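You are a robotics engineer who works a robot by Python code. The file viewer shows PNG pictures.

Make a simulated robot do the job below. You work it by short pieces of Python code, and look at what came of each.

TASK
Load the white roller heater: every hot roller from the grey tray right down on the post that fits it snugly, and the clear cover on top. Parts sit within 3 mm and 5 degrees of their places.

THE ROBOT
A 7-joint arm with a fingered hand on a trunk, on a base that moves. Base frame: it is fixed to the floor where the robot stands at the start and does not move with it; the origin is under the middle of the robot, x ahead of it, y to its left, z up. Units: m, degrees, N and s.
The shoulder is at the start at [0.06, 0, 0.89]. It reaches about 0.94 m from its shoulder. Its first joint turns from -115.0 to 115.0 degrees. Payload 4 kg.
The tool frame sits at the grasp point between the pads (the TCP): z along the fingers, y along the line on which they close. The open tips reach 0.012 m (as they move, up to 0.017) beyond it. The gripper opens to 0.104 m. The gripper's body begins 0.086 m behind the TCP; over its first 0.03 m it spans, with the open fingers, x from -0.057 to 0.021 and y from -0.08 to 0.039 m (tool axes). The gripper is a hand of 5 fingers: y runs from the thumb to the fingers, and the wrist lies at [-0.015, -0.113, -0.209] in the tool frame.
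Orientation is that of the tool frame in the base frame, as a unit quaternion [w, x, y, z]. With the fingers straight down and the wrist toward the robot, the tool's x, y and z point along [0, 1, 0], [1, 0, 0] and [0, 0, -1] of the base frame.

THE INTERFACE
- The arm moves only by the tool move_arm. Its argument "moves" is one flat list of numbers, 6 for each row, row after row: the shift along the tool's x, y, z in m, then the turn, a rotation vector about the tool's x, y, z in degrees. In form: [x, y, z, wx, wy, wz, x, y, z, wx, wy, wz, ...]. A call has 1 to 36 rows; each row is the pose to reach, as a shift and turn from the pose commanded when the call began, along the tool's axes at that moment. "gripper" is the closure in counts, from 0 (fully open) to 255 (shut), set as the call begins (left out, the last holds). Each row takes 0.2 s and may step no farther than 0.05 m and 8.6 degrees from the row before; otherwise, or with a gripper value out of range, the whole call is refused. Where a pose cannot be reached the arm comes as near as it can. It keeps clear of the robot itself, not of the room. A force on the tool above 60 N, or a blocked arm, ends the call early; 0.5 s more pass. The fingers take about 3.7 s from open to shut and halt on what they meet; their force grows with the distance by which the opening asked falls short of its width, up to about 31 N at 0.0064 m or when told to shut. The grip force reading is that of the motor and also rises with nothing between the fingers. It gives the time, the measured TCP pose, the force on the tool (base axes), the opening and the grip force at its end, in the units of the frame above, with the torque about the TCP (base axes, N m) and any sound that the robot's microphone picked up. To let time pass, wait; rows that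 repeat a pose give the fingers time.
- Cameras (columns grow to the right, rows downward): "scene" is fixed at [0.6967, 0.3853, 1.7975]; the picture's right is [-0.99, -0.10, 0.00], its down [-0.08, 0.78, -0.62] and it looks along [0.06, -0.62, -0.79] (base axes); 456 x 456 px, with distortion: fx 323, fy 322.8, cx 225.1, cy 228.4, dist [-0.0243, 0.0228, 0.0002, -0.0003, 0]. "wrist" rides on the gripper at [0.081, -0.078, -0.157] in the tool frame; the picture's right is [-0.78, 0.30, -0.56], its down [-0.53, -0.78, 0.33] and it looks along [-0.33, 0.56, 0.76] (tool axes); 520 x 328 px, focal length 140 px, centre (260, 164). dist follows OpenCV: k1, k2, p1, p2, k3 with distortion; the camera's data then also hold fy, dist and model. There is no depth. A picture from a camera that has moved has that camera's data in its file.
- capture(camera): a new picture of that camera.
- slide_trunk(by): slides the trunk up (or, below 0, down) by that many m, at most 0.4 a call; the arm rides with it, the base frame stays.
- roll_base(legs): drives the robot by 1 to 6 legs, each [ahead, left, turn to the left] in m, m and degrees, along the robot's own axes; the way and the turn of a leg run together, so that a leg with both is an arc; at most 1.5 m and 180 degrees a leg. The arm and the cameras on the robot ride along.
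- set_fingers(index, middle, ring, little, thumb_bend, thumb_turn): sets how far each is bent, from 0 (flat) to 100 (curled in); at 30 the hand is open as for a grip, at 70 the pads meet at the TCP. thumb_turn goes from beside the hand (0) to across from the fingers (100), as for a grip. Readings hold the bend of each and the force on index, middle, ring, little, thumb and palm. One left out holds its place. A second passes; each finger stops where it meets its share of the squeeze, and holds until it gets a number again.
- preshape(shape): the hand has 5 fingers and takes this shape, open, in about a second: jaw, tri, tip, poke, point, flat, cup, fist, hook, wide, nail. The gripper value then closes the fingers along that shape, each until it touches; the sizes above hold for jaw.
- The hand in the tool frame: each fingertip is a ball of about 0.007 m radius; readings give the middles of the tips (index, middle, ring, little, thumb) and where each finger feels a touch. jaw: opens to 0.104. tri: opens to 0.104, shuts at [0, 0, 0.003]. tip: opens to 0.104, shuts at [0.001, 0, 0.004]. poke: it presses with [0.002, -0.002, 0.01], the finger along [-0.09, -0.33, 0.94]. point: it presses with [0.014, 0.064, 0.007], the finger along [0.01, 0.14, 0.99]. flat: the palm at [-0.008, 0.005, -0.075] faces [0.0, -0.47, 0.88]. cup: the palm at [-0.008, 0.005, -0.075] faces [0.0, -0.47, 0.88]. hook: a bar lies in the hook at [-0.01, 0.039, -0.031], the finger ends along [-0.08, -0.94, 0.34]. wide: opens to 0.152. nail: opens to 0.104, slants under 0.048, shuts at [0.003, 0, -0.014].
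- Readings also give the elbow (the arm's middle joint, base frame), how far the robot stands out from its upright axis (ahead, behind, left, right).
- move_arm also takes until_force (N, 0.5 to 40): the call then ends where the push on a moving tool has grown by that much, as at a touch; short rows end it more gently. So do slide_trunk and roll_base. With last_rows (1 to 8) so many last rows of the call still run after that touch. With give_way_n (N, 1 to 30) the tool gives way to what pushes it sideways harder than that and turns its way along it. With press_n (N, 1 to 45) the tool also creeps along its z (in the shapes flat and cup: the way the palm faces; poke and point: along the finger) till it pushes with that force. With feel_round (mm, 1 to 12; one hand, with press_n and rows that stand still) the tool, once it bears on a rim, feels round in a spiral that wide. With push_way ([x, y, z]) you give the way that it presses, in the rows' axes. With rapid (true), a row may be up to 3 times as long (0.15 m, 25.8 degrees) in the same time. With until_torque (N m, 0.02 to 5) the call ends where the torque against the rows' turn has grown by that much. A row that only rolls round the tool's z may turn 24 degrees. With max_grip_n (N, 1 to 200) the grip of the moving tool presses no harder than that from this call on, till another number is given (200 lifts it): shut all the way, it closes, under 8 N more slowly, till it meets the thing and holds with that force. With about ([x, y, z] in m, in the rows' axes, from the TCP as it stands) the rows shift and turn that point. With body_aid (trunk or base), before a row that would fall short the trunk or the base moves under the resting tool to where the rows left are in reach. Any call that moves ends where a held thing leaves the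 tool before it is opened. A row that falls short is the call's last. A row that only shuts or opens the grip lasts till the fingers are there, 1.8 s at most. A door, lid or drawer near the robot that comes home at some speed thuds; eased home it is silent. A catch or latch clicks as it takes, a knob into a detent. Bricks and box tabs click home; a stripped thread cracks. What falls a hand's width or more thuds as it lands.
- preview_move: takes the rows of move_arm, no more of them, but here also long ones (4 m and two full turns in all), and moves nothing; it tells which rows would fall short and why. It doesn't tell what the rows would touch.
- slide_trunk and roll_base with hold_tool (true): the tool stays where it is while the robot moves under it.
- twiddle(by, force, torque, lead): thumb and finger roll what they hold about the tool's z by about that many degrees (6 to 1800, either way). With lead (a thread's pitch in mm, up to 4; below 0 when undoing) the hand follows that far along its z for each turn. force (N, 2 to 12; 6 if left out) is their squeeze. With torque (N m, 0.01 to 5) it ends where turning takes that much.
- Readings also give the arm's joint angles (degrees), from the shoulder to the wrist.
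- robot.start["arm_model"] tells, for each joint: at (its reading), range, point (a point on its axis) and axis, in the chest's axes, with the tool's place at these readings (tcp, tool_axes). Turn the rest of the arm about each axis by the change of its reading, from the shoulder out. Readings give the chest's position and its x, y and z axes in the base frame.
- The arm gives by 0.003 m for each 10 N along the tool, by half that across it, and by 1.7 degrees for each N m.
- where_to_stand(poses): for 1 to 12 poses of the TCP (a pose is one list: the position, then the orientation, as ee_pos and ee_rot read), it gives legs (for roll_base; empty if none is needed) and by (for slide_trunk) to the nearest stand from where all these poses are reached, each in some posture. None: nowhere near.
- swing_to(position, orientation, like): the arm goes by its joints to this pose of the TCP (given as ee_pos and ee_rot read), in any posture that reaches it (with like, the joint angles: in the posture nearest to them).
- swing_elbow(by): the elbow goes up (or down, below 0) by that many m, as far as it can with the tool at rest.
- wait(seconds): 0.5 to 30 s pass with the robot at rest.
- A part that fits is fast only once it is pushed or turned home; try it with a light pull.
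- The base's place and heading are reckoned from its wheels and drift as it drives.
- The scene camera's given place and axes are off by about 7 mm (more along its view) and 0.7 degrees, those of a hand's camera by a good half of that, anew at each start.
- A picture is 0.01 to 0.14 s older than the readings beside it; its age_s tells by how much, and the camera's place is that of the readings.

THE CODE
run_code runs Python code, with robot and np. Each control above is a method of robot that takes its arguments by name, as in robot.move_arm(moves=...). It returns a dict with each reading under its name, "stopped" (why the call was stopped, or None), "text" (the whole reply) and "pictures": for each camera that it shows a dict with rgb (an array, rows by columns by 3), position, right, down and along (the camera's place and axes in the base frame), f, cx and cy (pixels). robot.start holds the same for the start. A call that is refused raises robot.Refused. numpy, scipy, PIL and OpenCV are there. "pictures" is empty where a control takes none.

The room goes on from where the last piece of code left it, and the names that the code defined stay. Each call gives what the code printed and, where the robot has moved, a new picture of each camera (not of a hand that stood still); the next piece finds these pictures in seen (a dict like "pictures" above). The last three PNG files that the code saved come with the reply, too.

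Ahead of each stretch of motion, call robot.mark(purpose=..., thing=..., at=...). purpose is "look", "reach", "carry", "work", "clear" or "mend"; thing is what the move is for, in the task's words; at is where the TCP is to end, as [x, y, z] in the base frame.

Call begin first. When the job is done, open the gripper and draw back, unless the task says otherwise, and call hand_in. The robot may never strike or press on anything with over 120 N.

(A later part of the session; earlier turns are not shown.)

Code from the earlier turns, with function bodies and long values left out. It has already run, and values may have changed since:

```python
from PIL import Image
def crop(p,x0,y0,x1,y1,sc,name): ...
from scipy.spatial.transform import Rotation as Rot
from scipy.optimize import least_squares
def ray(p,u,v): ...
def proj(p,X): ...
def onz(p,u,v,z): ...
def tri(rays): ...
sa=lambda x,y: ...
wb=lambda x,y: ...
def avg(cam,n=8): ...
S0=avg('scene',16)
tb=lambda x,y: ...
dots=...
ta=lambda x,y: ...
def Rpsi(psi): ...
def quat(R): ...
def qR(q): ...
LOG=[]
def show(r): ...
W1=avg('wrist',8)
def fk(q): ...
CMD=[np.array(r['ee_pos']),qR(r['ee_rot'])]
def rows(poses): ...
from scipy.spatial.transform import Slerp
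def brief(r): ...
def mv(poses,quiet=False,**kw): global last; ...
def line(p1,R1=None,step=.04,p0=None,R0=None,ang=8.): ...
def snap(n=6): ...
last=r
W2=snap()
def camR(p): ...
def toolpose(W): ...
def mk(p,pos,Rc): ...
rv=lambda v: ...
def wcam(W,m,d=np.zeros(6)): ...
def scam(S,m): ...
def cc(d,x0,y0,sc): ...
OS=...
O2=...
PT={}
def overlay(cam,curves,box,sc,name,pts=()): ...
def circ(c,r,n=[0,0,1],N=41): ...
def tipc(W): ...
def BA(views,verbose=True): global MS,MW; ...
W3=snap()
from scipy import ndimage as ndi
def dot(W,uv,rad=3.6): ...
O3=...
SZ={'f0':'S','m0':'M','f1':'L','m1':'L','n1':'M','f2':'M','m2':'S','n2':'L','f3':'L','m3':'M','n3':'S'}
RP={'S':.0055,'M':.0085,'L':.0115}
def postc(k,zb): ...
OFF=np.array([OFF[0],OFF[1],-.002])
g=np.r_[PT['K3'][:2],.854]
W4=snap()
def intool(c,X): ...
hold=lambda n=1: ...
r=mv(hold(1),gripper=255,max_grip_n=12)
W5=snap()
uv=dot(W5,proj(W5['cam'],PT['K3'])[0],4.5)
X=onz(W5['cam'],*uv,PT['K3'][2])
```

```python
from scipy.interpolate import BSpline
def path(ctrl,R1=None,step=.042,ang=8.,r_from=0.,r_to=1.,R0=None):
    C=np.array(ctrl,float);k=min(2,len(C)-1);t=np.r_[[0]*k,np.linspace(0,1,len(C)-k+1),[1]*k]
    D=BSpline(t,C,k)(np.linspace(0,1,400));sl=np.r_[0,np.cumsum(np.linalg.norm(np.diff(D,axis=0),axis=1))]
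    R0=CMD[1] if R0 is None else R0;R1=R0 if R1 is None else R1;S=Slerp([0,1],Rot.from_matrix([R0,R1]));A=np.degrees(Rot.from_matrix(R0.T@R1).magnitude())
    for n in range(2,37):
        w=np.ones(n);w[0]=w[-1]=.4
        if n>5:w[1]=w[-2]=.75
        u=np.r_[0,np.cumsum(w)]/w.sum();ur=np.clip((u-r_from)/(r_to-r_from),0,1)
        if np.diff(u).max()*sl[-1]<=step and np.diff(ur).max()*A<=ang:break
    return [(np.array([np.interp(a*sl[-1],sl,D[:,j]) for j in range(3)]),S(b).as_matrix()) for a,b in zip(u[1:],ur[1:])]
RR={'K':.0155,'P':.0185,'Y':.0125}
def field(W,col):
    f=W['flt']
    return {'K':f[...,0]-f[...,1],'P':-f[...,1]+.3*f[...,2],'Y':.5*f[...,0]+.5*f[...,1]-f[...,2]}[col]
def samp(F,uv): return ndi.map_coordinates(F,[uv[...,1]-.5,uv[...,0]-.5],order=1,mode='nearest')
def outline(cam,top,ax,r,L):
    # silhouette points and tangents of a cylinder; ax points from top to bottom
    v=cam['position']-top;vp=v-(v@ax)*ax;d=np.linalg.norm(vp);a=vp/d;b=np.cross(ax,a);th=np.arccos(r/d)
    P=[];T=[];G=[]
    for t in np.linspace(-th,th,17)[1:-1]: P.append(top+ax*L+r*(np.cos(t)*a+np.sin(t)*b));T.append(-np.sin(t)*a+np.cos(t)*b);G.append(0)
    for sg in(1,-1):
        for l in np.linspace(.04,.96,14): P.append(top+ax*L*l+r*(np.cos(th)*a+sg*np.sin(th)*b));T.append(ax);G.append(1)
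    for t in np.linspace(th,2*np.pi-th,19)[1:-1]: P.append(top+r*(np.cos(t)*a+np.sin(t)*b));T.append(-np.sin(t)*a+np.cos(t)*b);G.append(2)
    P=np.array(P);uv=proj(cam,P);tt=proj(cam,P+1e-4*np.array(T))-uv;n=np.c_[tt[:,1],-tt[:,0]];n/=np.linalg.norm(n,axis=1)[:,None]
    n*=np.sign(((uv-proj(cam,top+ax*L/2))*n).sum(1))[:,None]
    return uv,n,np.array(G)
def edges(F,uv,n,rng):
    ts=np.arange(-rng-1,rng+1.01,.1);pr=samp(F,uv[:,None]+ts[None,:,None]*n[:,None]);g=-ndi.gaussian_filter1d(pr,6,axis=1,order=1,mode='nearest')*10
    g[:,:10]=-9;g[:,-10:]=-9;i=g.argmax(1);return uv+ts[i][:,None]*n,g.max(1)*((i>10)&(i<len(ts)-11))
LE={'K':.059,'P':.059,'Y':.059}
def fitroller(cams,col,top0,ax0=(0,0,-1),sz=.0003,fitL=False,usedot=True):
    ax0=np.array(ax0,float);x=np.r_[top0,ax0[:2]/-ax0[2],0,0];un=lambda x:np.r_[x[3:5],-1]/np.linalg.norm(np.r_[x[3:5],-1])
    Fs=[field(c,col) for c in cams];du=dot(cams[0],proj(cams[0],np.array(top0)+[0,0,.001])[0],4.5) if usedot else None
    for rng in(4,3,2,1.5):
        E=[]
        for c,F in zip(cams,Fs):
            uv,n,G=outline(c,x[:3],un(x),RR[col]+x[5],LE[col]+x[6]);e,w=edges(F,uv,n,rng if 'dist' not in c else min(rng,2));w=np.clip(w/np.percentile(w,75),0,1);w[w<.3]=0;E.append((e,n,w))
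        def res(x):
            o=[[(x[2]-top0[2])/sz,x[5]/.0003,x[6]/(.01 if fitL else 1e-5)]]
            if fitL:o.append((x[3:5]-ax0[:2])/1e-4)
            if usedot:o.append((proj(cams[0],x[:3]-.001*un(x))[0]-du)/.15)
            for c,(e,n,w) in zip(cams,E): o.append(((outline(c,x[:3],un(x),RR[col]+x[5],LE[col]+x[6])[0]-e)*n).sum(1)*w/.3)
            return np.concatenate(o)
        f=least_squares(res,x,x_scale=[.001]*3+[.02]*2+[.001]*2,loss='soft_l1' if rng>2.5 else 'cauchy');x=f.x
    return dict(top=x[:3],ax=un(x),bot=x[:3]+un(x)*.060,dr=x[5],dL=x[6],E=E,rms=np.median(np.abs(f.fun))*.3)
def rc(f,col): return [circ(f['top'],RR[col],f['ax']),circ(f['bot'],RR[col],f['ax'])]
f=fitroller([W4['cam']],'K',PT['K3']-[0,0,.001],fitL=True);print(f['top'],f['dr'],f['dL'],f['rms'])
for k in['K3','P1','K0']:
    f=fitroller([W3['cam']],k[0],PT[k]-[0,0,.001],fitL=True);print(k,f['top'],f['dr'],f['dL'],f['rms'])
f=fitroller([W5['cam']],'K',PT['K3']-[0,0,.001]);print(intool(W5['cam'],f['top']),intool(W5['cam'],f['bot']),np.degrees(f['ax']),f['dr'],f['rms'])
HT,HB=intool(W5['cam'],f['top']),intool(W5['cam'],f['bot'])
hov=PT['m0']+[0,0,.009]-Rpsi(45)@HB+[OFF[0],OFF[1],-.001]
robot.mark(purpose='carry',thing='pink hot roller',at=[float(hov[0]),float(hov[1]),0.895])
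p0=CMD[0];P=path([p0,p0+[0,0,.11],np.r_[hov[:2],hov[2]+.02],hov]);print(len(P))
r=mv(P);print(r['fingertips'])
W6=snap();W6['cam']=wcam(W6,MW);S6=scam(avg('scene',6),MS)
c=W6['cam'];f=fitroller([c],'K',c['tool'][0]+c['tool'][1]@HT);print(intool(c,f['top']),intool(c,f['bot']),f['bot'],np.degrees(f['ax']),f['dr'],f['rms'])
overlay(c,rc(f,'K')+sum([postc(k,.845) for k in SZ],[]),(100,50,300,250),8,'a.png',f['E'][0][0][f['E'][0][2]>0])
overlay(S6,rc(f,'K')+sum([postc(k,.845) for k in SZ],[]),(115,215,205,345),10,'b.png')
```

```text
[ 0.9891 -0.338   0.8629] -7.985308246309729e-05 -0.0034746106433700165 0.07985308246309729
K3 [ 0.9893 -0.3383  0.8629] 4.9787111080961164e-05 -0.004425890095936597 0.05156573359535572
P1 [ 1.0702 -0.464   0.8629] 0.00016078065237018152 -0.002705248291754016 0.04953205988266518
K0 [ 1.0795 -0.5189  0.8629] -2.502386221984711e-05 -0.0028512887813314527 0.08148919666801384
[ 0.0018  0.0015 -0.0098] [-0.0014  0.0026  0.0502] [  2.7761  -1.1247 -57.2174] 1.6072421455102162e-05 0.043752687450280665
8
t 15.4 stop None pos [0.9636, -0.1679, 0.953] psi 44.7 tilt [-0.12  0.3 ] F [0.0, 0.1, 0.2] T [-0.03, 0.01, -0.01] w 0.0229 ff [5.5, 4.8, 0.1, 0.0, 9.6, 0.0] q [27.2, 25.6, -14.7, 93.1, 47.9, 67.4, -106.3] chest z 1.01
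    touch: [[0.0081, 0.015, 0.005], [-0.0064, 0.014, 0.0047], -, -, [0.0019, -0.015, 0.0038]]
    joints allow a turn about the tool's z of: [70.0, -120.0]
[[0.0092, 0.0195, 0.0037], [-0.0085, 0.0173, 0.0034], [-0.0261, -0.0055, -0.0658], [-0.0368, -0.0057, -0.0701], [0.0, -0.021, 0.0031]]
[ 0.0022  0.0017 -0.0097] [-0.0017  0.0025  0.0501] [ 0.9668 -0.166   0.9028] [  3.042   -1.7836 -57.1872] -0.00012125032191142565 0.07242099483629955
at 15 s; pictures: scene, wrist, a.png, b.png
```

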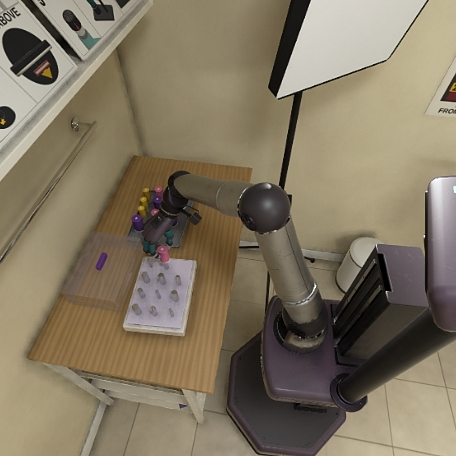

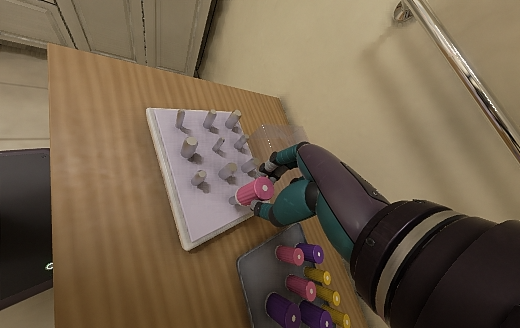

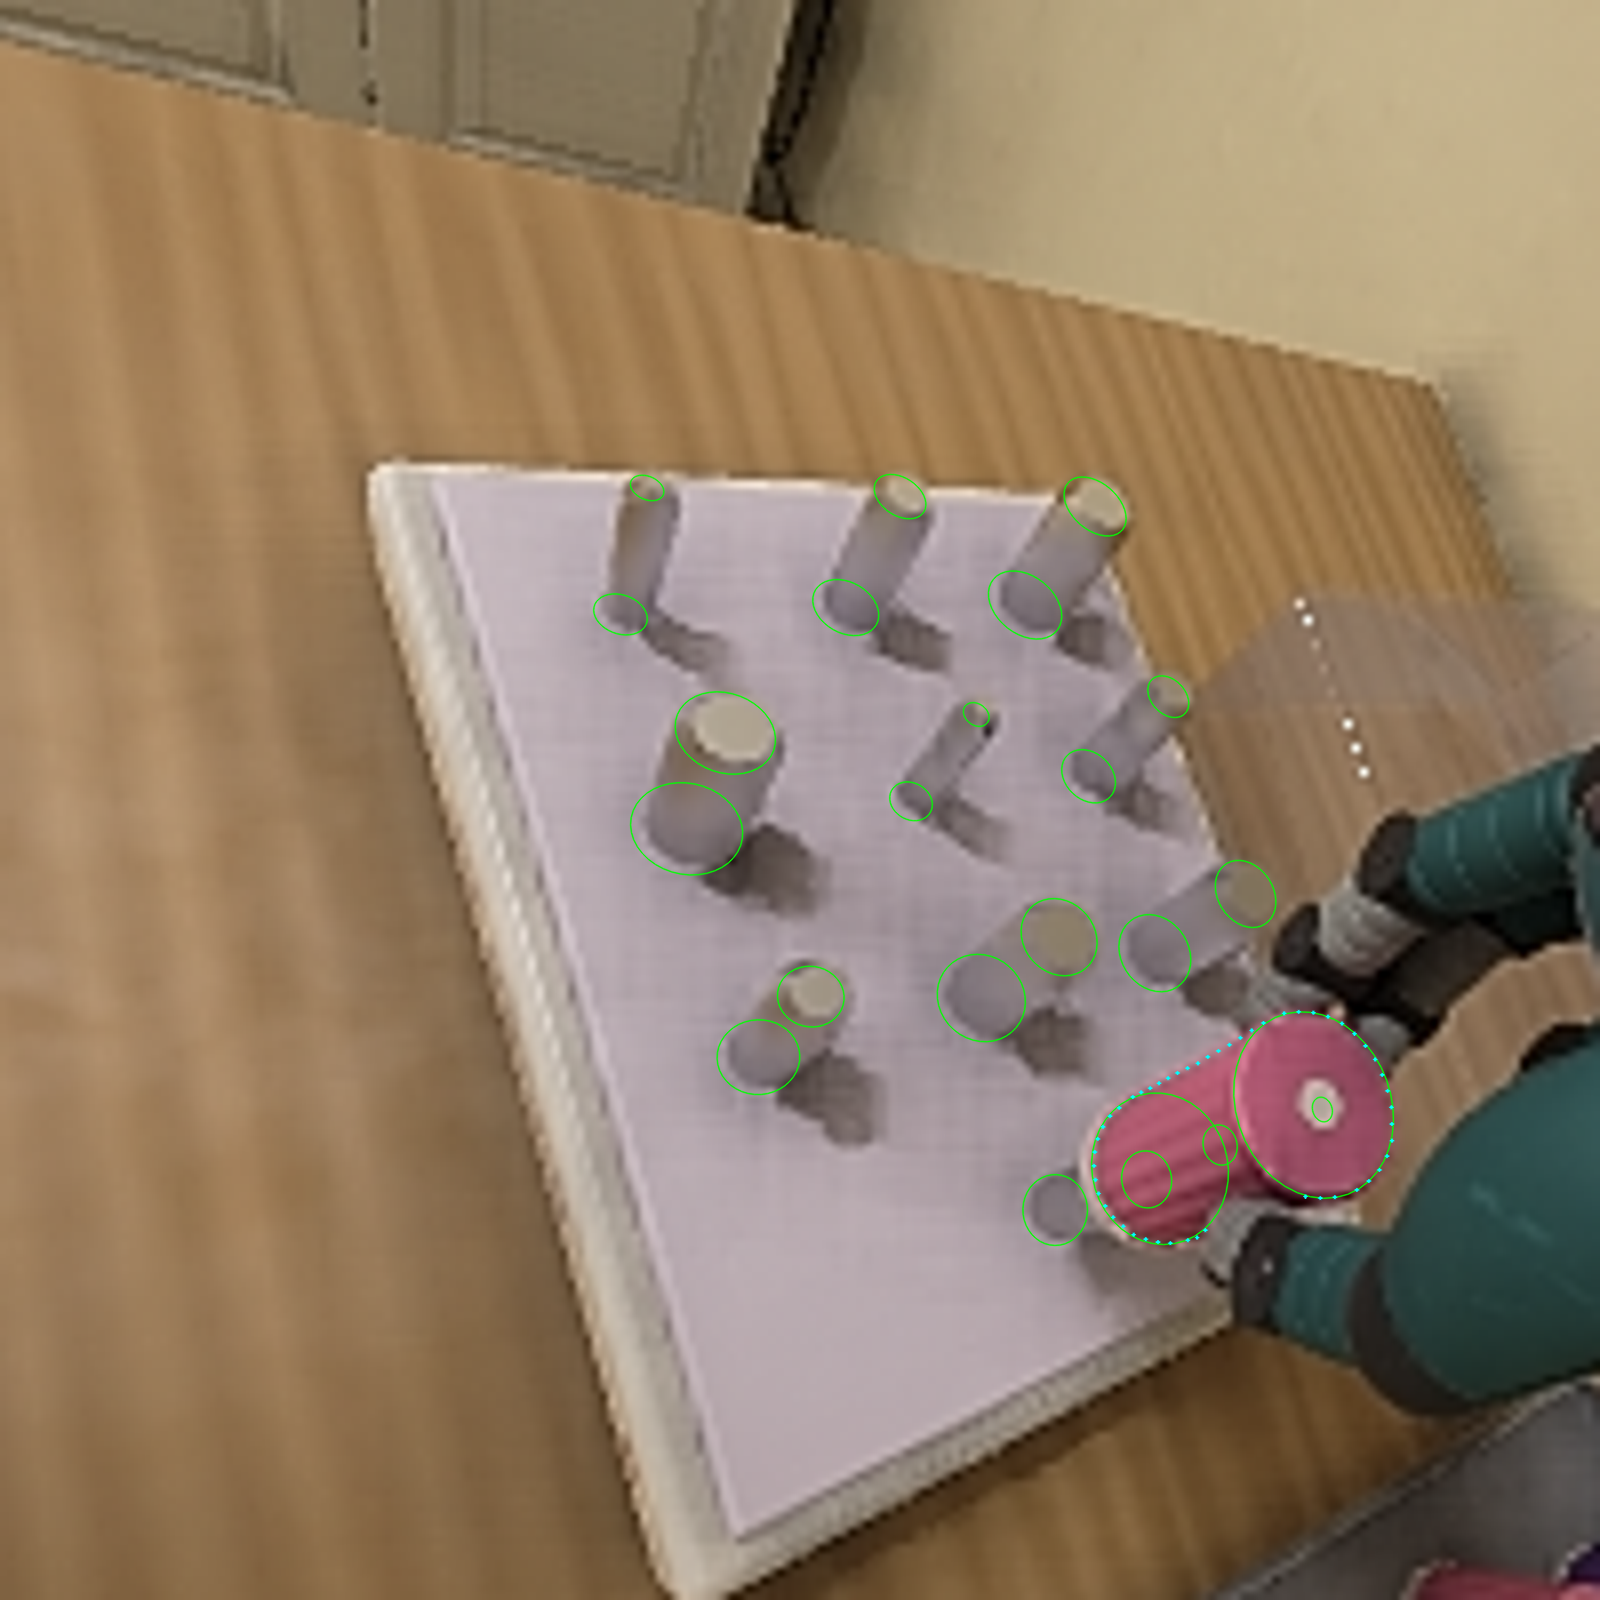

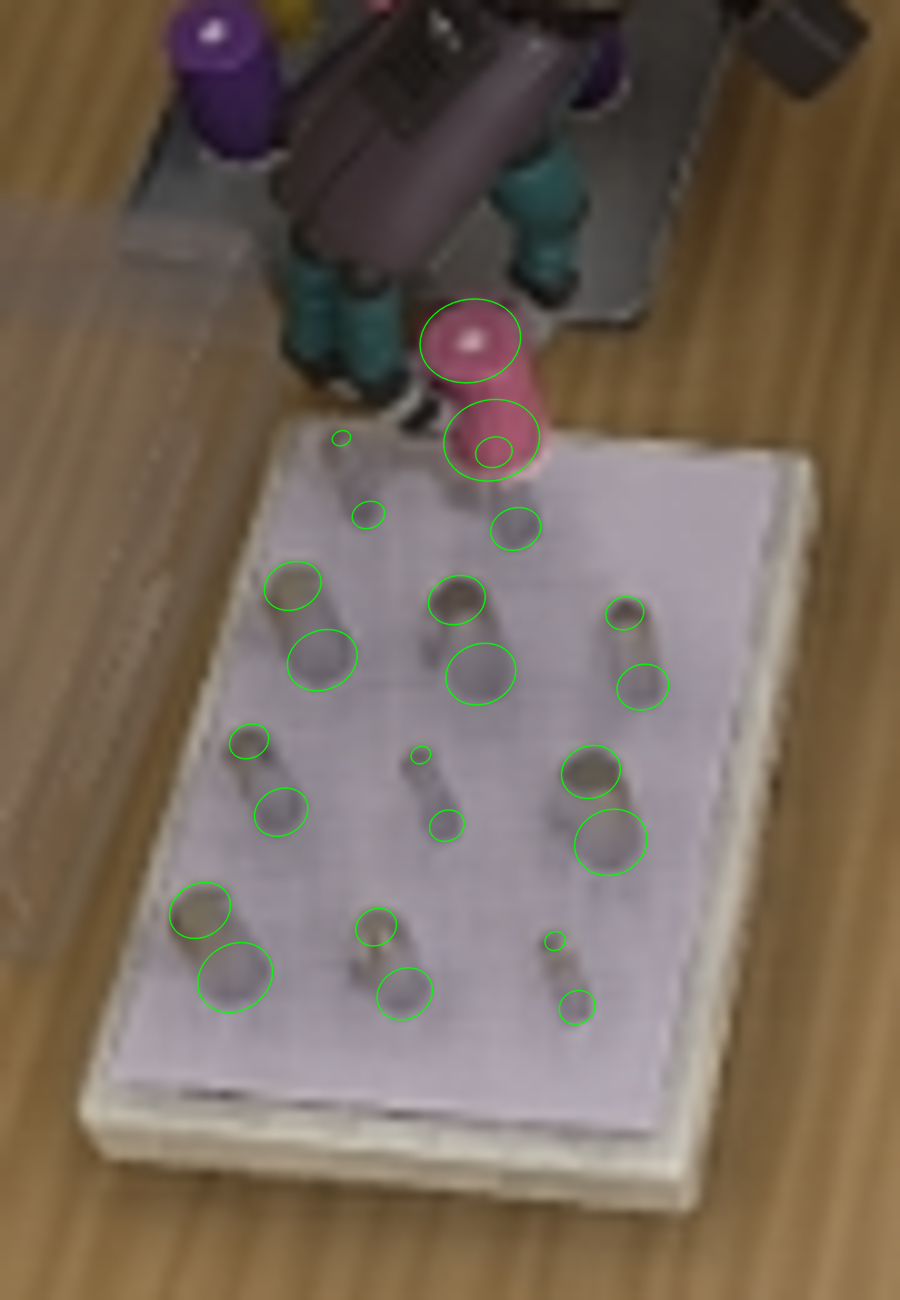

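```python
LE.update(K=.0555,P=.0562,Y=.0558)
W6['obs']=cc({'n3':(652,483),'m3':(903,493),'f3':(1100,504),'n2':(733,730),'m2':(978,712),'f2':(1170,693),'n1':(815,993),'m1':(1062,935),'f1':(1247,892),'c_nr':(740,1532),'c_nl':(434,482)},100,50,8)
for W,ks in[(W6,['K2','P3','K1','Y2','Y1']),(W5,['P2','P1','K0','P0'])]:
    W.setdefault('obs',{})
    for k in ks:
        X=PT[k] if k in PT else onz(scam(S0,MS),*OS[k],.8639)
        u0=proj(W['cam'],X)[0];W['obs'][k]=dot(W,u0,4 if W is W5 else 2.8);print(k,W['obs'][k]-u0)
BA([W1,W2,W3,W5,W6])
def grid():
    ks=list(SZ);ij=np.array([['nmf'.index(k[0])-1,int(k[1])-1.5] for k in ks])
    mod=lambda x:x[:2]+(ij*x[2:4])@rv([0,0,x[4]])[:2,:2].T
    f=least_squares(lambda x:(mod(x)-[PT[k][:2] for k in ks]).ravel()*1000,[.96,-.08,.054,.056,0],loss='soft_l1',f_scale=.4);print('grid',f.x,np.degrees(f.x[4]),f.fun.round(1))
    return {k:np.r_[p,PT[k][2]] for k,p in zip(ks,mod(f.x))},f.x
POST,GX=grid()
c=W6['cam'];f=fitroller([c],'K',c['tool'][0]+c['tool'][1]@HT);print(intool(c,f['top']),intool(c,f['bot']),f['top'],f['bot'],np.degrees(f['ax']),f['dr'],f['rms'])
S6=scam(S6,MS)
f=fitroller([c,S6],'K',c['tool'][0]+c['tool'][1]@HT,sz=.003);print(intool(c,f['top']),intool(c,f['bot']),f['top'],f['bot'],np.degrees(f['ax']),f['dr'],f['rms'])
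print(POST['m0'],c['tool'][0],CMD[0])
```

```text
K2 [-0.1819 -0.7113]
P3 [-0.2403 -0.899 ]
K1 [-0.2429 -1.0121]
Y2 [-0.3823 -1.1701]
Y1 [-0.5567 -0.9472]
P2 [-0.1623 -0.8553]
P1 [-0.3487  0.0045]
K0 [-0.5617 -0.2597]
P0 [-0.5687 -0.2741]
rms 0.5288278836446894 max 1.9736183029037118 MW [ 0.0064 -0.001  -0.0015 -0.0035  0.0079  0.0015] [0.0014 0.001  0.0019 0.0028 0.0027 0.0033] MS [ 0.0013  0.0004 -0.0088  0.004  -0.0103  0.001 ] z [0.8939 0.8647] [0.0021 0.0025]
K0 [ 1.0778 -0.5188  0.8647] [0.0025 0.0017 0.0025]
K1 [ 1.0605 -0.3961  0.8647] [0.0021 0.0014 0.0025]
K2 [ 1.0626 -0.3283  0.8647] [0.002  0.0012 0.0025]
K3 [ 0.9879 -0.338   0.8647] [0.0018 0.0009 0.0025]
P0 [ 0.9838 -0.4928  0.8647] [0.002  0.0015 0.0025]
P1 [ 1.0686 -0.4639  0.8647] [0.0023 0.0014 0.0025]
P2 [ 0.9992 -0.3985  0.8647] [0.0019 0.001  0.0025]
P3 [ 1.1242 -0.3585  0.8647] [0.0023 0.0013 0.0025]
Y0 [ 1.127  -0.5085  0.8647] [0.0027 0.0017 0.0025]
Y1 [ 1.1248 -0.4576  0.8647] [0.0024 0.0015 0.0025]
Y2 [ 1.1207 -0.4102  0.8647] [0.0024 0.0015 0.0025]
c_nl [0.8803 0.0339 0.8442] [0.0013 0.0012 0.0023]
c_nr [ 0.8829 -0.2035  0.844 ] [0.0013 0.0008 0.0023]
f0 [ 1.019  -0.1671  0.8938] [0.0015 0.0009 0.0021]
f1 [ 1.0201 -0.1106  0.8939] [0.0014 0.0009 0.0021]
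f2 [ 1.0192 -0.0549  0.8937] [0.0014 0.001  0.0021]
f3 [1.0187 0.0015 0.8939] [0.0015 0.0011 0.0021]
m0 [ 0.9675 -0.1669  0.8939] [0.0013 0.0008 0.0021]
m1 [ 0.9665 -0.1111  0.8939] [0.0013 0.0008 0.0021]
m2 [ 0.965  -0.056   0.8938] [0.0013 0.0009 0.0021]
m3 [0.9647 0.0013 0.8939] [0.0014 0.0011 0.0021]
n1 [ 0.9123 -0.1118  0.8939] [0.0012 0.0008 0.0021]
n2 [ 0.9117 -0.0559  0.8939] [0.0012 0.0009 0.0021]
n3 [0.9108 0.     0.8939] [0.0013 0.0011 0.0021]
[ 0.0001 -0.0001  0.0007  0.0004 -0.0009 -0.0003]
[ 0.0004  0.0007 -0.0003  0.001   0.0001 -0.0001]
[-0.0001 -0.     -0.0004 -0.0008 -0.0005 -0.0001]
[ 0.0001 -0.0002 -0.     -0.0001 -0.0001  0.0004]
[-0.0005 -0.0003  0.0002 -0.0011  0.0001 -0.0003]
grid [ 0.9658 -0.0833  0.0538  0.056   0.0122] 0.6999394847619286 [ 1.6  0.4 -0.7 -0.4 -0.2 -0.  -0.4 -0.2  0.  -0.1  0.1  0.3  0.5  0.8 -0.1  0.  -0.2 -0.1  0.  -0.5  0.2  0.1]
[ 0.0022  0.0019 -0.0098] [-0.0002  0.0008  0.0502] [ 0.9632 -0.1643  0.9629] [ 0.9639 -0.1665  0.9029] [  0.6734  -2.1425 -57.2517] -2.780470219976136e-05 0.08816701894966095
[ 0.0022  0.0021 -0.0097] [-0.      0.0007  0.0503] [ 0.9633 -0.1642  0.9628] [ 0.9637 -0.1665  0.9028] [  0.3952  -2.1965 -57.2523] -0.00012412659032318203 0.09919128796818728
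[ 0.9668 -0.1673  0.8939] [ 0.9634 -0.1672  0.9531] [ 0.9659 -0.1665  0.9511]
at 15 s; pictures: none, as the robot has not moved
```

```python
def aligned(c,f,post,zb):
    # commanded pose that puts the roller upright with its mouth on the post's axis at height zb
    w=np.cross(f['ax'],[0,0,-1]);dR=rv(w);p=c['tool'][0]
    pn=np.r_[post[:2],zb]-dR@(f['bot']-p)
    return CMD[0]+pn-p,dR@CMD[1]
def look(col,name='a.png',top=None):
    W=snap();W['cam']=c=wcam(W,MW);S=scam(avg('scene',6),MS);W['scene']=S
    f=fitroller([c],col,c['tool'][0]+c['tool'][1]@HT if top is None else top)
    print('tool',c['tool'][0],'in hand',intool(c,f['top']),intool(c,f['bot']),'top',f['top'],'bot',f['bot'],'lean',np.degrees(f['ax'][:2]).round(1),'dr %.4f rms %.2f'%(f['dr'],f['rms']))
    cur=rc(f,col)+[circ(POST[k],RP[SZ[k]]-.0035) for k in SZ if k not in DONE]
    overlay(c,cur,(160,100,320,270),6,'t1.png',f['E'][0][0][f['E'][0][2]>0]);u,v=proj(S,f['bot'])[0].astype(int)
    overlay(S,cur,(u-30,v-51,u+30,v+51),10,'t2.png')
    Image.fromarray(np.hstack([np.array(Image.open('t1.png')),np.array(Image.open('t2.png'))])).save(name)
    import os;os.remove('t1.png');os.remove('t2.png')
    return W,c,f
DONE={}
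pa,Ra=aligned(c,f,POST['m0'],.899)
robot.mark(purpose='carry',thing='pink hot roller',at=[0.967,-0.168,0.895])
r=mv([(pa,Ra)]+line(pa-[0,0,.02],Ra,.005,pa,Ra),until_force=4)
W7,c,f=look('K')
```

```text
t 17.1 stop None pos [0.97, -0.1709, 0.9311] psi 44.7 tilt [-0.52  2.33] F [0.2, 0.2, 0.4] T [0.02, -0.01, 0.0] w 0.0227 ff [6.8, 5.1, 0.0, 0.0, 10.1, 0.0] q [28.9, 29.2, -13.8, 92.3, 49.9, 67.5, -108.5] chest z 1.01
    touch: [[0.0063, 0.0152, 0.0041], [-0.0058, 0.0126, 0.0041], -, -, [0.0024, -0.0154, 0.0034]]
    joints allow a turn about the tool's z of: [260.0, -120.0]
tool [ 0.9691 -0.1708  0.9304] in hand [ 0.0014  0.0012 -0.0098] [0.0013 0.0007 0.0502] top [ 0.969  -0.1693  0.9402] bot [ 0.9683 -0.1673  0.8803] lean [-0.7  1.9] dr 0.0001 rms 0.08
at 17 s; pictures: scene, wrist, a.png
```

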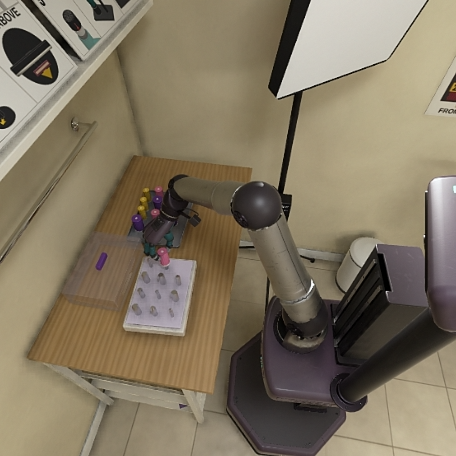

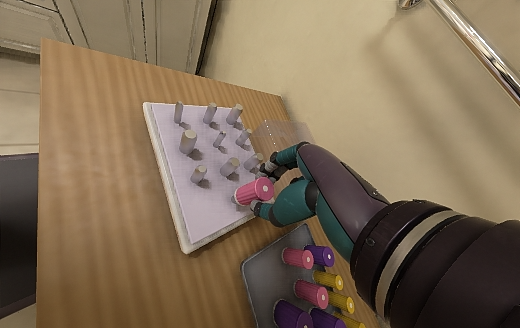

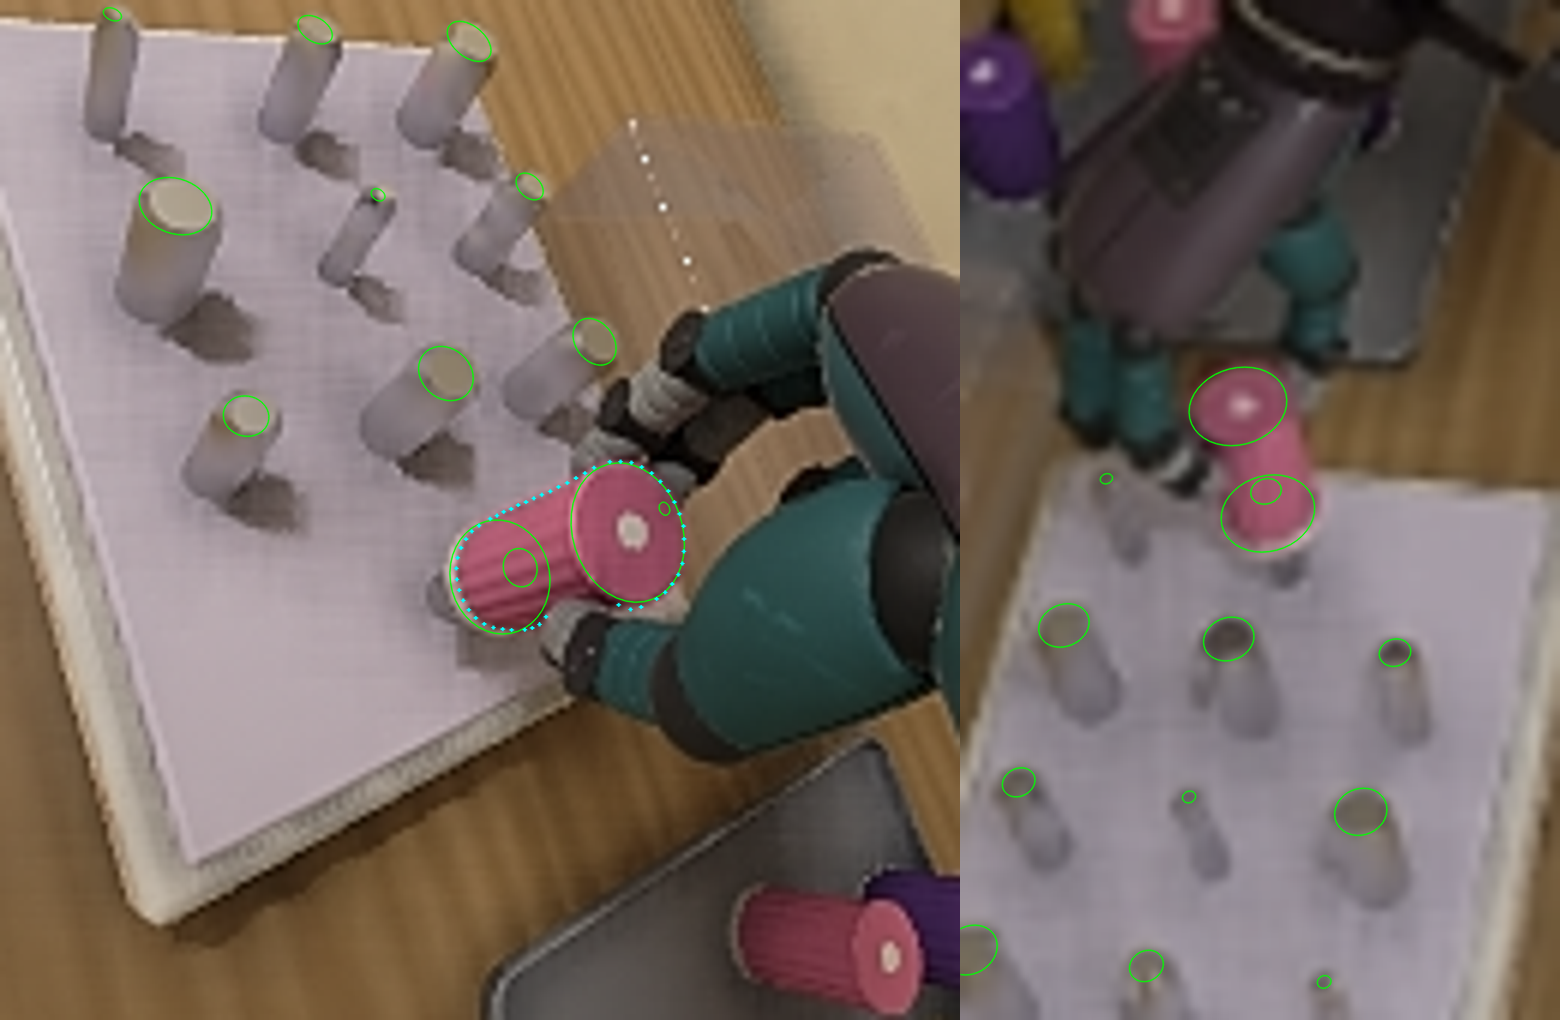

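```python
HC=np.r_[GX[:2],0];HR=rv([0,0,GX[4]]);ZP=.8445
PL=np.array([-.0845,.0845,-.119,.119])
def platepts(cam,PL):
    l=(cam['position']-HC)@HR;P=[];T=[];N=[]
    for j,(a,sg) in enumerate([(0,-1),(0,1),(1,-1),(1,1)]):
        z=ZP-(.005 if (l[a]-PL[j])*sg>0 else 0)
        for t in np.linspace(PL[2-2*a]+.008,PL[3-2*a]-.008,36):
            q=np.zeros(3);q[a]=PL[j];q[1-a]=t;q[2]=z;P.append(HC+HR@q);T.append(HR[:,1-a]);N.append(HR[:,a]*sg)
    P=np.array(P);uv=proj(cam,P);tt=proj(cam,P+1e-4*np.array(T))-uv;n=np.c_[tt[:,1],-tt[:,0]];n/=np.linalg.norm(n,axis=1)[:,None]
    n*=np.sign(((proj(cam,P+1e-3*np.array(N))-uv)*n).sum(1))[:,None];return uv,n
def plateedges(cam,PL):
    f=cam['flt'];F=np.maximum((f[...,2]-f[...,1])/(f[...,1]+20)*180,-16);uv,n=platepts(cam,PL);e,w=edges(F,uv,n,2.5)
    ins=e-2.5*n;ok=(w>4)&(samp(F,ins)>3)&(samp(F,ins)<25)&(samp(f[...,1],ins)>115)&(samp(f[...,1],e+2*n)>70)&(uv>3).all(1)&(uv<[517,325]).all(1)
    return e,n,ok*1.
cams=[W['cam'] for W in(W2,W6)]
for it in range(2):
    E=[plateedges(c_,PL) for c_ in cams]
    ff=least_squares(lambda x:np.concatenate([((platepts(c_,x)[0]-e)*n).sum(1)*w for c_,(e,n,w) in zip(cams,E)]),PL,x_scale=.001,loss='cauchy',f_scale=.3);PL=ff.x
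print(PL,[(e[2].reshape(4,-1).sum(1)) for e in E],ff.fun.reshape(2,4,-1).sum(2)/np.array([e[2].reshape(4,-1).sum(1)+1e-9 for e in E]))
def register(W):
    d=np.zeros(6)
    for it in range(2):
        e,n,w=plateedges(wcam(W,MW,d),PL)
        d=least_squares(lambda d:np.r_[d[:3]/.0006,d[3:]/.001,((platepts(wcam(W,MW,d),PL)[0]-e)*n).sum(1)*w/.5],d,x_scale=.001,loss='soft_l1').x
    W['d']=d;W['cam']=wcam(W,MW,d);print('reg',d,w.reshape(4,-1).sum(1));return W['cam']
def look(col,name='a.png',top=None,W=None):
    if W is None: W=snap();W['scene']=scam(avg('scene',6),MS)
    c=register(W);S=W['scene']
    f=fitroller([c],col,c['tool'][0]+c['tool'][1]@HT if top is None else top)
    print('tool',c['tool'][0],'in hand',intool(c,f['top']),intool(c,f['bot']),'top',f['top'],'bot',f['bot'],'lean',np.degrees(f['ax'][:2]).round(1),'dr %.4f rms %.2f'%(f['dr'],f['rms']))
    cur=rc(f,col)+[circ(POST[k],RP[SZ[k]]-.0035) for k in SZ if k not in DONE]
    overlay(c,cur,(160,100,320,270),6,'t1.png',f['E'][0][0][f['E'][0][2]>0]);u,v=proj(S,f['bot'])[0].astype(int)
    overlay(S,cur,(u-30,v-51,u+30,v+51),10,'t2.png')
    Image.fromarray(np.hstack([np.array(Image.open('t1.png')),np.array(Image.open('t2.png'))])).resize((1170,765),Image.LANCZOS).save(name)
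    import os;os.remove('t1.png');os.remove('t2.png')
    return W,c,f
W7,c,f=look('K',W=W7)
```

```text
[-0.0853  0.0852 -0.1199  0.1187] [array([36.,  8., 36., 24.]), array([36.,  6., 19., 26.])] [[-0.1093  0.4646  0.1382  0.1642]
 [ 0.1191 -0.1711 -0.2743 -0.6793]]
reg [-0.0012 -0.0004 -0.0006 -0.0004 -0.0001  0.0009] [36.  8. 19. 27.]
tool [ 0.9679 -0.1711  0.9297] in hand [ 0.0014  0.0012 -0.0098] [0.0013 0.0008 0.0502] top [ 0.9678 -0.1697  0.9396] bot [ 0.9671 -0.1677  0.8797] lean [-0.7  1.9] dr 0.0001 rms 0.09
at 17 s; pictures: a.png
```

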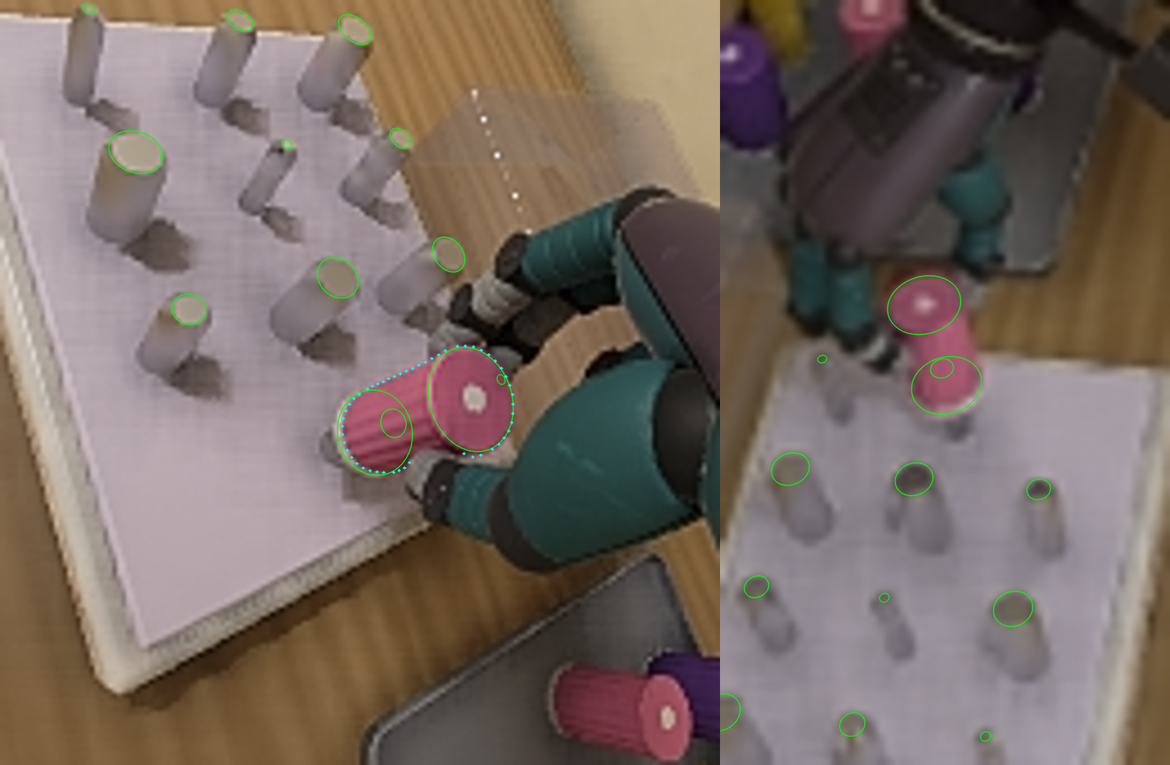

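```python
pa,Ra=aligned(c,f,POST['m0'],.875)
r=mv([(pa,Ra)]+line(pa-[0,0,.035],Ra,.005,pa,Ra),until_force=4)
W8,c,f=look('K')
```

```text
t 19.7 stop stopped in row 9: the force on the tool changed by as much as was asked; the commanded pose now lies on the row's line, as far along as the tool got pos [0.967, -0.1691, 0.897] psi 44.6 tilt [0.18 0.42] F [1.9, 0.0, 0.3] T [0.02, 0.02, 0.0] w 0.0231 ff [7.3, 5.5, 0.0, 0.1, 10.1, 0.0] q [29.0, 30.9, -12.6, 95.7, 51.5, 61.9, -113.0] chest z 1.0099
    touch: [[0.0068, 0.0147, 0.0039], [-0.0056, 0.013, 0.0033], -, -, [0.0021, -0.015, 0.0025]]
    joints allow a turn about the tool's z of: [270.0, -130.0]
    stopped in row 9: the force on the tool changed by as much as was asked; the commanded pose now lies on the row's line, as far along as the tool got
reg [-0.0002  0.0003 -0.0009 -0.0002 -0.0002  0.0008] [36.  5. 18. 26.]
tool [ 0.967  -0.1689  0.8962] in hand [ 0.0012  0.0013 -0.0098] [0.0006 0.001  0.0502] top [ 0.9671 -0.1672  0.906 ] bot [ 0.9676 -0.1675  0.846 ] lean [ 0.5 -0.3] dr 0.0001 rms 0.10
at 20 s; pictures: scene, wrist, a.png
```

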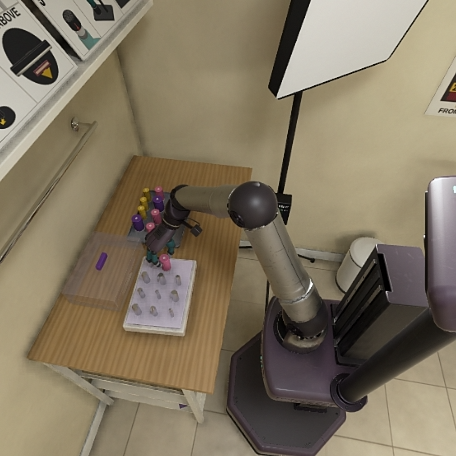

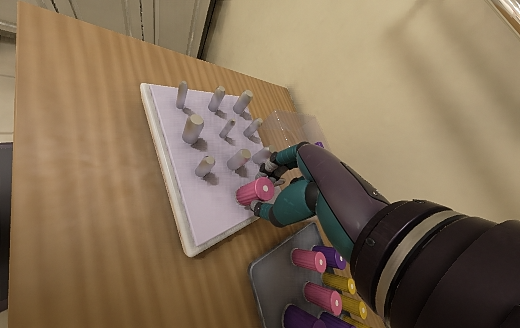

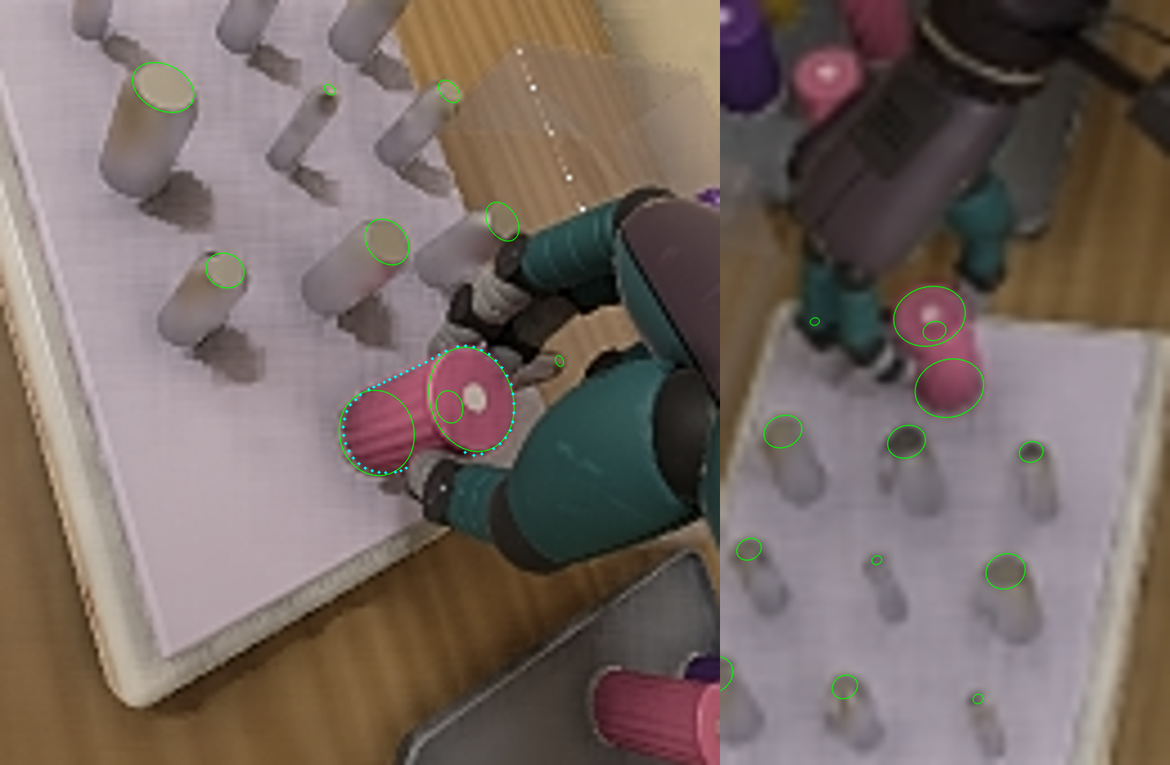

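```python
def clear(X,psi,wd,others):
    y=wd/2+.007;sp=[(.009,y,.0075),(-.009,y,.0075),(.009,y+.01,.009),(-.009,y+.01,.009),(.009,y+.016,.007),(-.009,y+.016,.007),(0,-y,.008),(0,-y-.005,.01)]
    Rm=Rpsi(psi);return min([np.linalg.norm((X+Rm@[a,b,0]-o)[:2])-rr-ro for a,b,rr in sp for o,ro in others]+[.05])
def wdist(X,psi,z): return np.linalg.norm(np.r_[X[:2],z]+Rpsi(psi)@[-.015,-.113,-.209]-[.535,.024,1.009])
SEQ=[('K2','n1'),('P2','m1'),('P0','n2'),('Y2','f0'),('P3','f1'),('Y1','m2'),('Y0','n3'),('K1','f2'),('K0','m3'),('P1','f3')]
PS=list(range(-60,61,15));print(PS)
for i,(k,p) in enumerate(SEQ):
    oth=[(PT[j],RR[j[0]]) for j,_ in SEQ[i+1:]];wd=2*RR[k[0]]+.010
    print(k,[(int(1000*clear(PT[k],a,wd,oth)),int(1000*wdist(PT[k],a,.92))) for a in PS])
    oth=[(POST[q],RR[j[0]]) for j,q in [('K3','m0')]+SEQ[:i]]+[(POST[q],RP[SZ[q]]-.005) for j,q in SEQ[i+1:]]
    print('   ',p,[int(1000*clear(POST[p],a,wd,oth)) for a in PS])
```

```text
[-60, -45, -30, -15, 0, 15, 30, 45, 60]
K2 [(6, 541), (0, 534), (0, 536), (-1, 547), (2, 566), (11, 591), (20, 619), (24, 648), (16, 676)]
    n1 [10, 12, 4, -3, 0, -3, 4, 13, 6]
P2 [(22, 529), (11, 527), (1, 535), (-7, 551), (-6, 573), (-8, 600), (-1, 629), (8, 658), (19, 685)]
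    m1 [-4, 5, 3, -5, -7, -6, 2, 12, 5]
P0 [(41, 583), (32, 585), (27, 596), (24, 615), (17, 640), (17, 668), (16, 697), (20, 726), (28, 752)]
    n2 [-4, 5, 5, 0, 3, 0, 8, 14, 5]
Y2 [(-8, 631), (0, 626), (9, 630), (6, 643), (8, 663), (12, 688), (6, 716), (-2, 745), (-10, 774)]
    f0 [17, 13, 6, 1, -1, 0, 6, 13, 7]
P3 [(36, 608), (45, 600), (38, 602), (29, 613), (21, 631), (15, 655), (12, 683), (15, 713), (20, 741)]
    f1 [-1, 8, 0, -6, -10, -7, 0, 9, 8]
Y1 [(-4, 661), (4, 658), (8, 664), (2, 678), (-1, 698), (0, 724), (3, 753), (9, 782), (7, 810)]
    m2 [-5, 3, 3, -1, -4, -2, 3, 10, 5]
Y0 [(19, 694), (15, 693), (8, 700), (1, 715), (-3, 737), (-4, 763), (-1, 792), (4, 822), (12, 849)]
    n3 [-5, 3, 8, 2, 5, 1, 7, 12, 5]
K1 [(0, 575), (9, 571), (18, 576), (28, 590), (35, 611), (42, 637), (34, 665), (26, 695), (18, 723)]
    f2 [-6, 2, 8, 1, -1, 1, 7, 12, 4]
K0 [(0, 665), (6, 665), (14, 674), (22, 691), (31, 714), (25, 741), (17, 770), (9, 799), (0, 826)]
    m3 [0, 8, 4, -3, -1, -3, 4, 13, 10]
P1 [(50, 622), (50, 621), (50, 628), (50, 644), (50, 666), (50, 693), (50, 722), (50, 751), (50, 778)]
    f3 [-4, 5, 3, -3, -7, -4, 3, 12, 5]
at 20 s; pictures: none, as the robot has not moved
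```

```python
def mv(poses,quiet=False,**kw):
    global last
    r=robot.move_arm(moves=rows(poses),**kw); last=r; LOG.append({k:v for k,v in r.items() if k!='pictures'})
    if r['stopped'] and 'until_force' in kw and 'as much as was asked' in r['stopped'] and 'row 1:' not in r['stopped']:
        CMD[0]=np.r_[poses[-1][0][:2],r['ee_pos'][2]-.001];CMD[1]=poses[-1][1]
    elif r['stopped'] or 'press_n' in kw or 'give_way_n' in kw: CMD[0]=np.array(r['ee_pos']);CMD[1]=qR(r['ee_rot'])
    else: CMD[0]=np.array(poses[-1][0],float);CMD[1]=poses[-1][1]
    if not quiet: brief(r)
    return r
CMD[1]=rv([0,0,np.radians(-.3)])@Ra;CMD[0]=c['tool'][0].copy()
cnt=lambda w:int(round(255*(1-w/.1023)))
NAME={'K':'pink hot roller','P':'purple hot roller','Y':'yellow hot roller'}
fl=lambda v:[round(float(a),4) for a in v]
Z=np.array([0,0,1.])
def release(k,post):
    DONE[post]=k
    robot.mark(purpose='clear',thing=NAME[k[0]],at=fl(CMD[0]))
    return mv(hold(1),gripper=cnt(2*RR[k[0]]+.009))
def approach(k,psi,go=True):
    g=np.r_[PT[k][:2],.887];p0=CMD[0]
    P=path([p0,p0+.02*Z,p0+.065*Z,np.r_[g[:2],.95],g],Rpsi(psi),r_from=.12,r_to=.95)
    t=robot.preview_move(moves=rows(P+[(g-.033*Z,Rpsi(psi))]))['text'].split('\n')[0];print(len(P),t)
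    if not go: return
    assert 'every row' in t
    robot.mark(purpose='reach',thing=NAME[k[0]],at=fl(np.r_[g[:2],.854]))
    mv(P,gripper=cnt(2*RR[k[0]]+.010))
    return aim(k)
def aim(k):
    W=snap();W['cam']=c=wcam(W,MW);uv=dot(W,proj(c,PT[k])[0],4);X=onz(c,*uv,PT[k][2]);W['obs']={k:uv}
    print('roller',X,'map',PT[k],'tool',c['tool'][0],'cmd',CMD[0])
    overlay(c,tipc(W)+[circ(X-.001*Z,RR[k[0]]),circ(X-.061*Z,RR[k[0]])],(190,120,340,280),5,'c.png')
    return CMD[0]+np.r_[X[:2],.854]-c['tool'][1]@[.0012,.0006,0]-c['tool'][0]
r=release('K3','m0')
W9,c,f=look('K')
assert r['grip_width']>.036 and f['top'][2]<.908
G=approach('K2',32)
```

```text
t 21.1 stop None pos [0.9668, -0.1694, 0.8969] psi 44.6 tilt [0.18 0.42] F [0.2, 0.1, 0.3] T [-0.01, 0.0, 0.0] w 0.0416 ff [0.0, 0.0, 0.1, 0.0, 0.0, 0.0] q [29.0, 30.9, -12.6, 95.7, 51.5, 61.8, -113.0] chest z 1.01
    mean force: [0.09, 0.14, 0.27]
    joints allow a turn about the tool's z of: [270.0, -130.0]
reg [-0.0002  0.0002 -0.0009 -0.0003 -0.0003  0.0006] [36.  5. 17. 25.]
tool [ 0.9668 -0.1692  0.896 ] in hand [ 0.0013  0.0018 -0.0098] [0.0006 0.0015 0.0502] top [ 0.9671 -0.1671  0.9058] bot [ 0.9677 -0.1675  0.8458] lean [ 0.5 -0.4] dr 0.0001 rms 0.08
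9 every row is in reach
t 23.7 stop None pos [1.0613, -0.3292, 0.8877] psi 32.1 tilt [-0.2   0.11] F [0.1, 0.0, -0.4] T [0.02, -0.03, 0.02] w 0.0418 ff [0.1, 0.0, 0.0, 0.0, 0.0, 0.0] q [36.9, 54.6, -15.6, 56.2, 52.7, 70.3, -96.2] chest z 1.0119
    joints allow a turn about the tool's z of: [180.0, -40.0]
roller [ 1.0616 -0.329   0.8647] map [ 1.0626 -0.3283  0.8647] tool [ 1.0621 -0.3289  0.8873] cmd [ 1.0626 -0.3283  0.887 ]
at 24 s; pictures: scene, wrist, a.png, c.png
```

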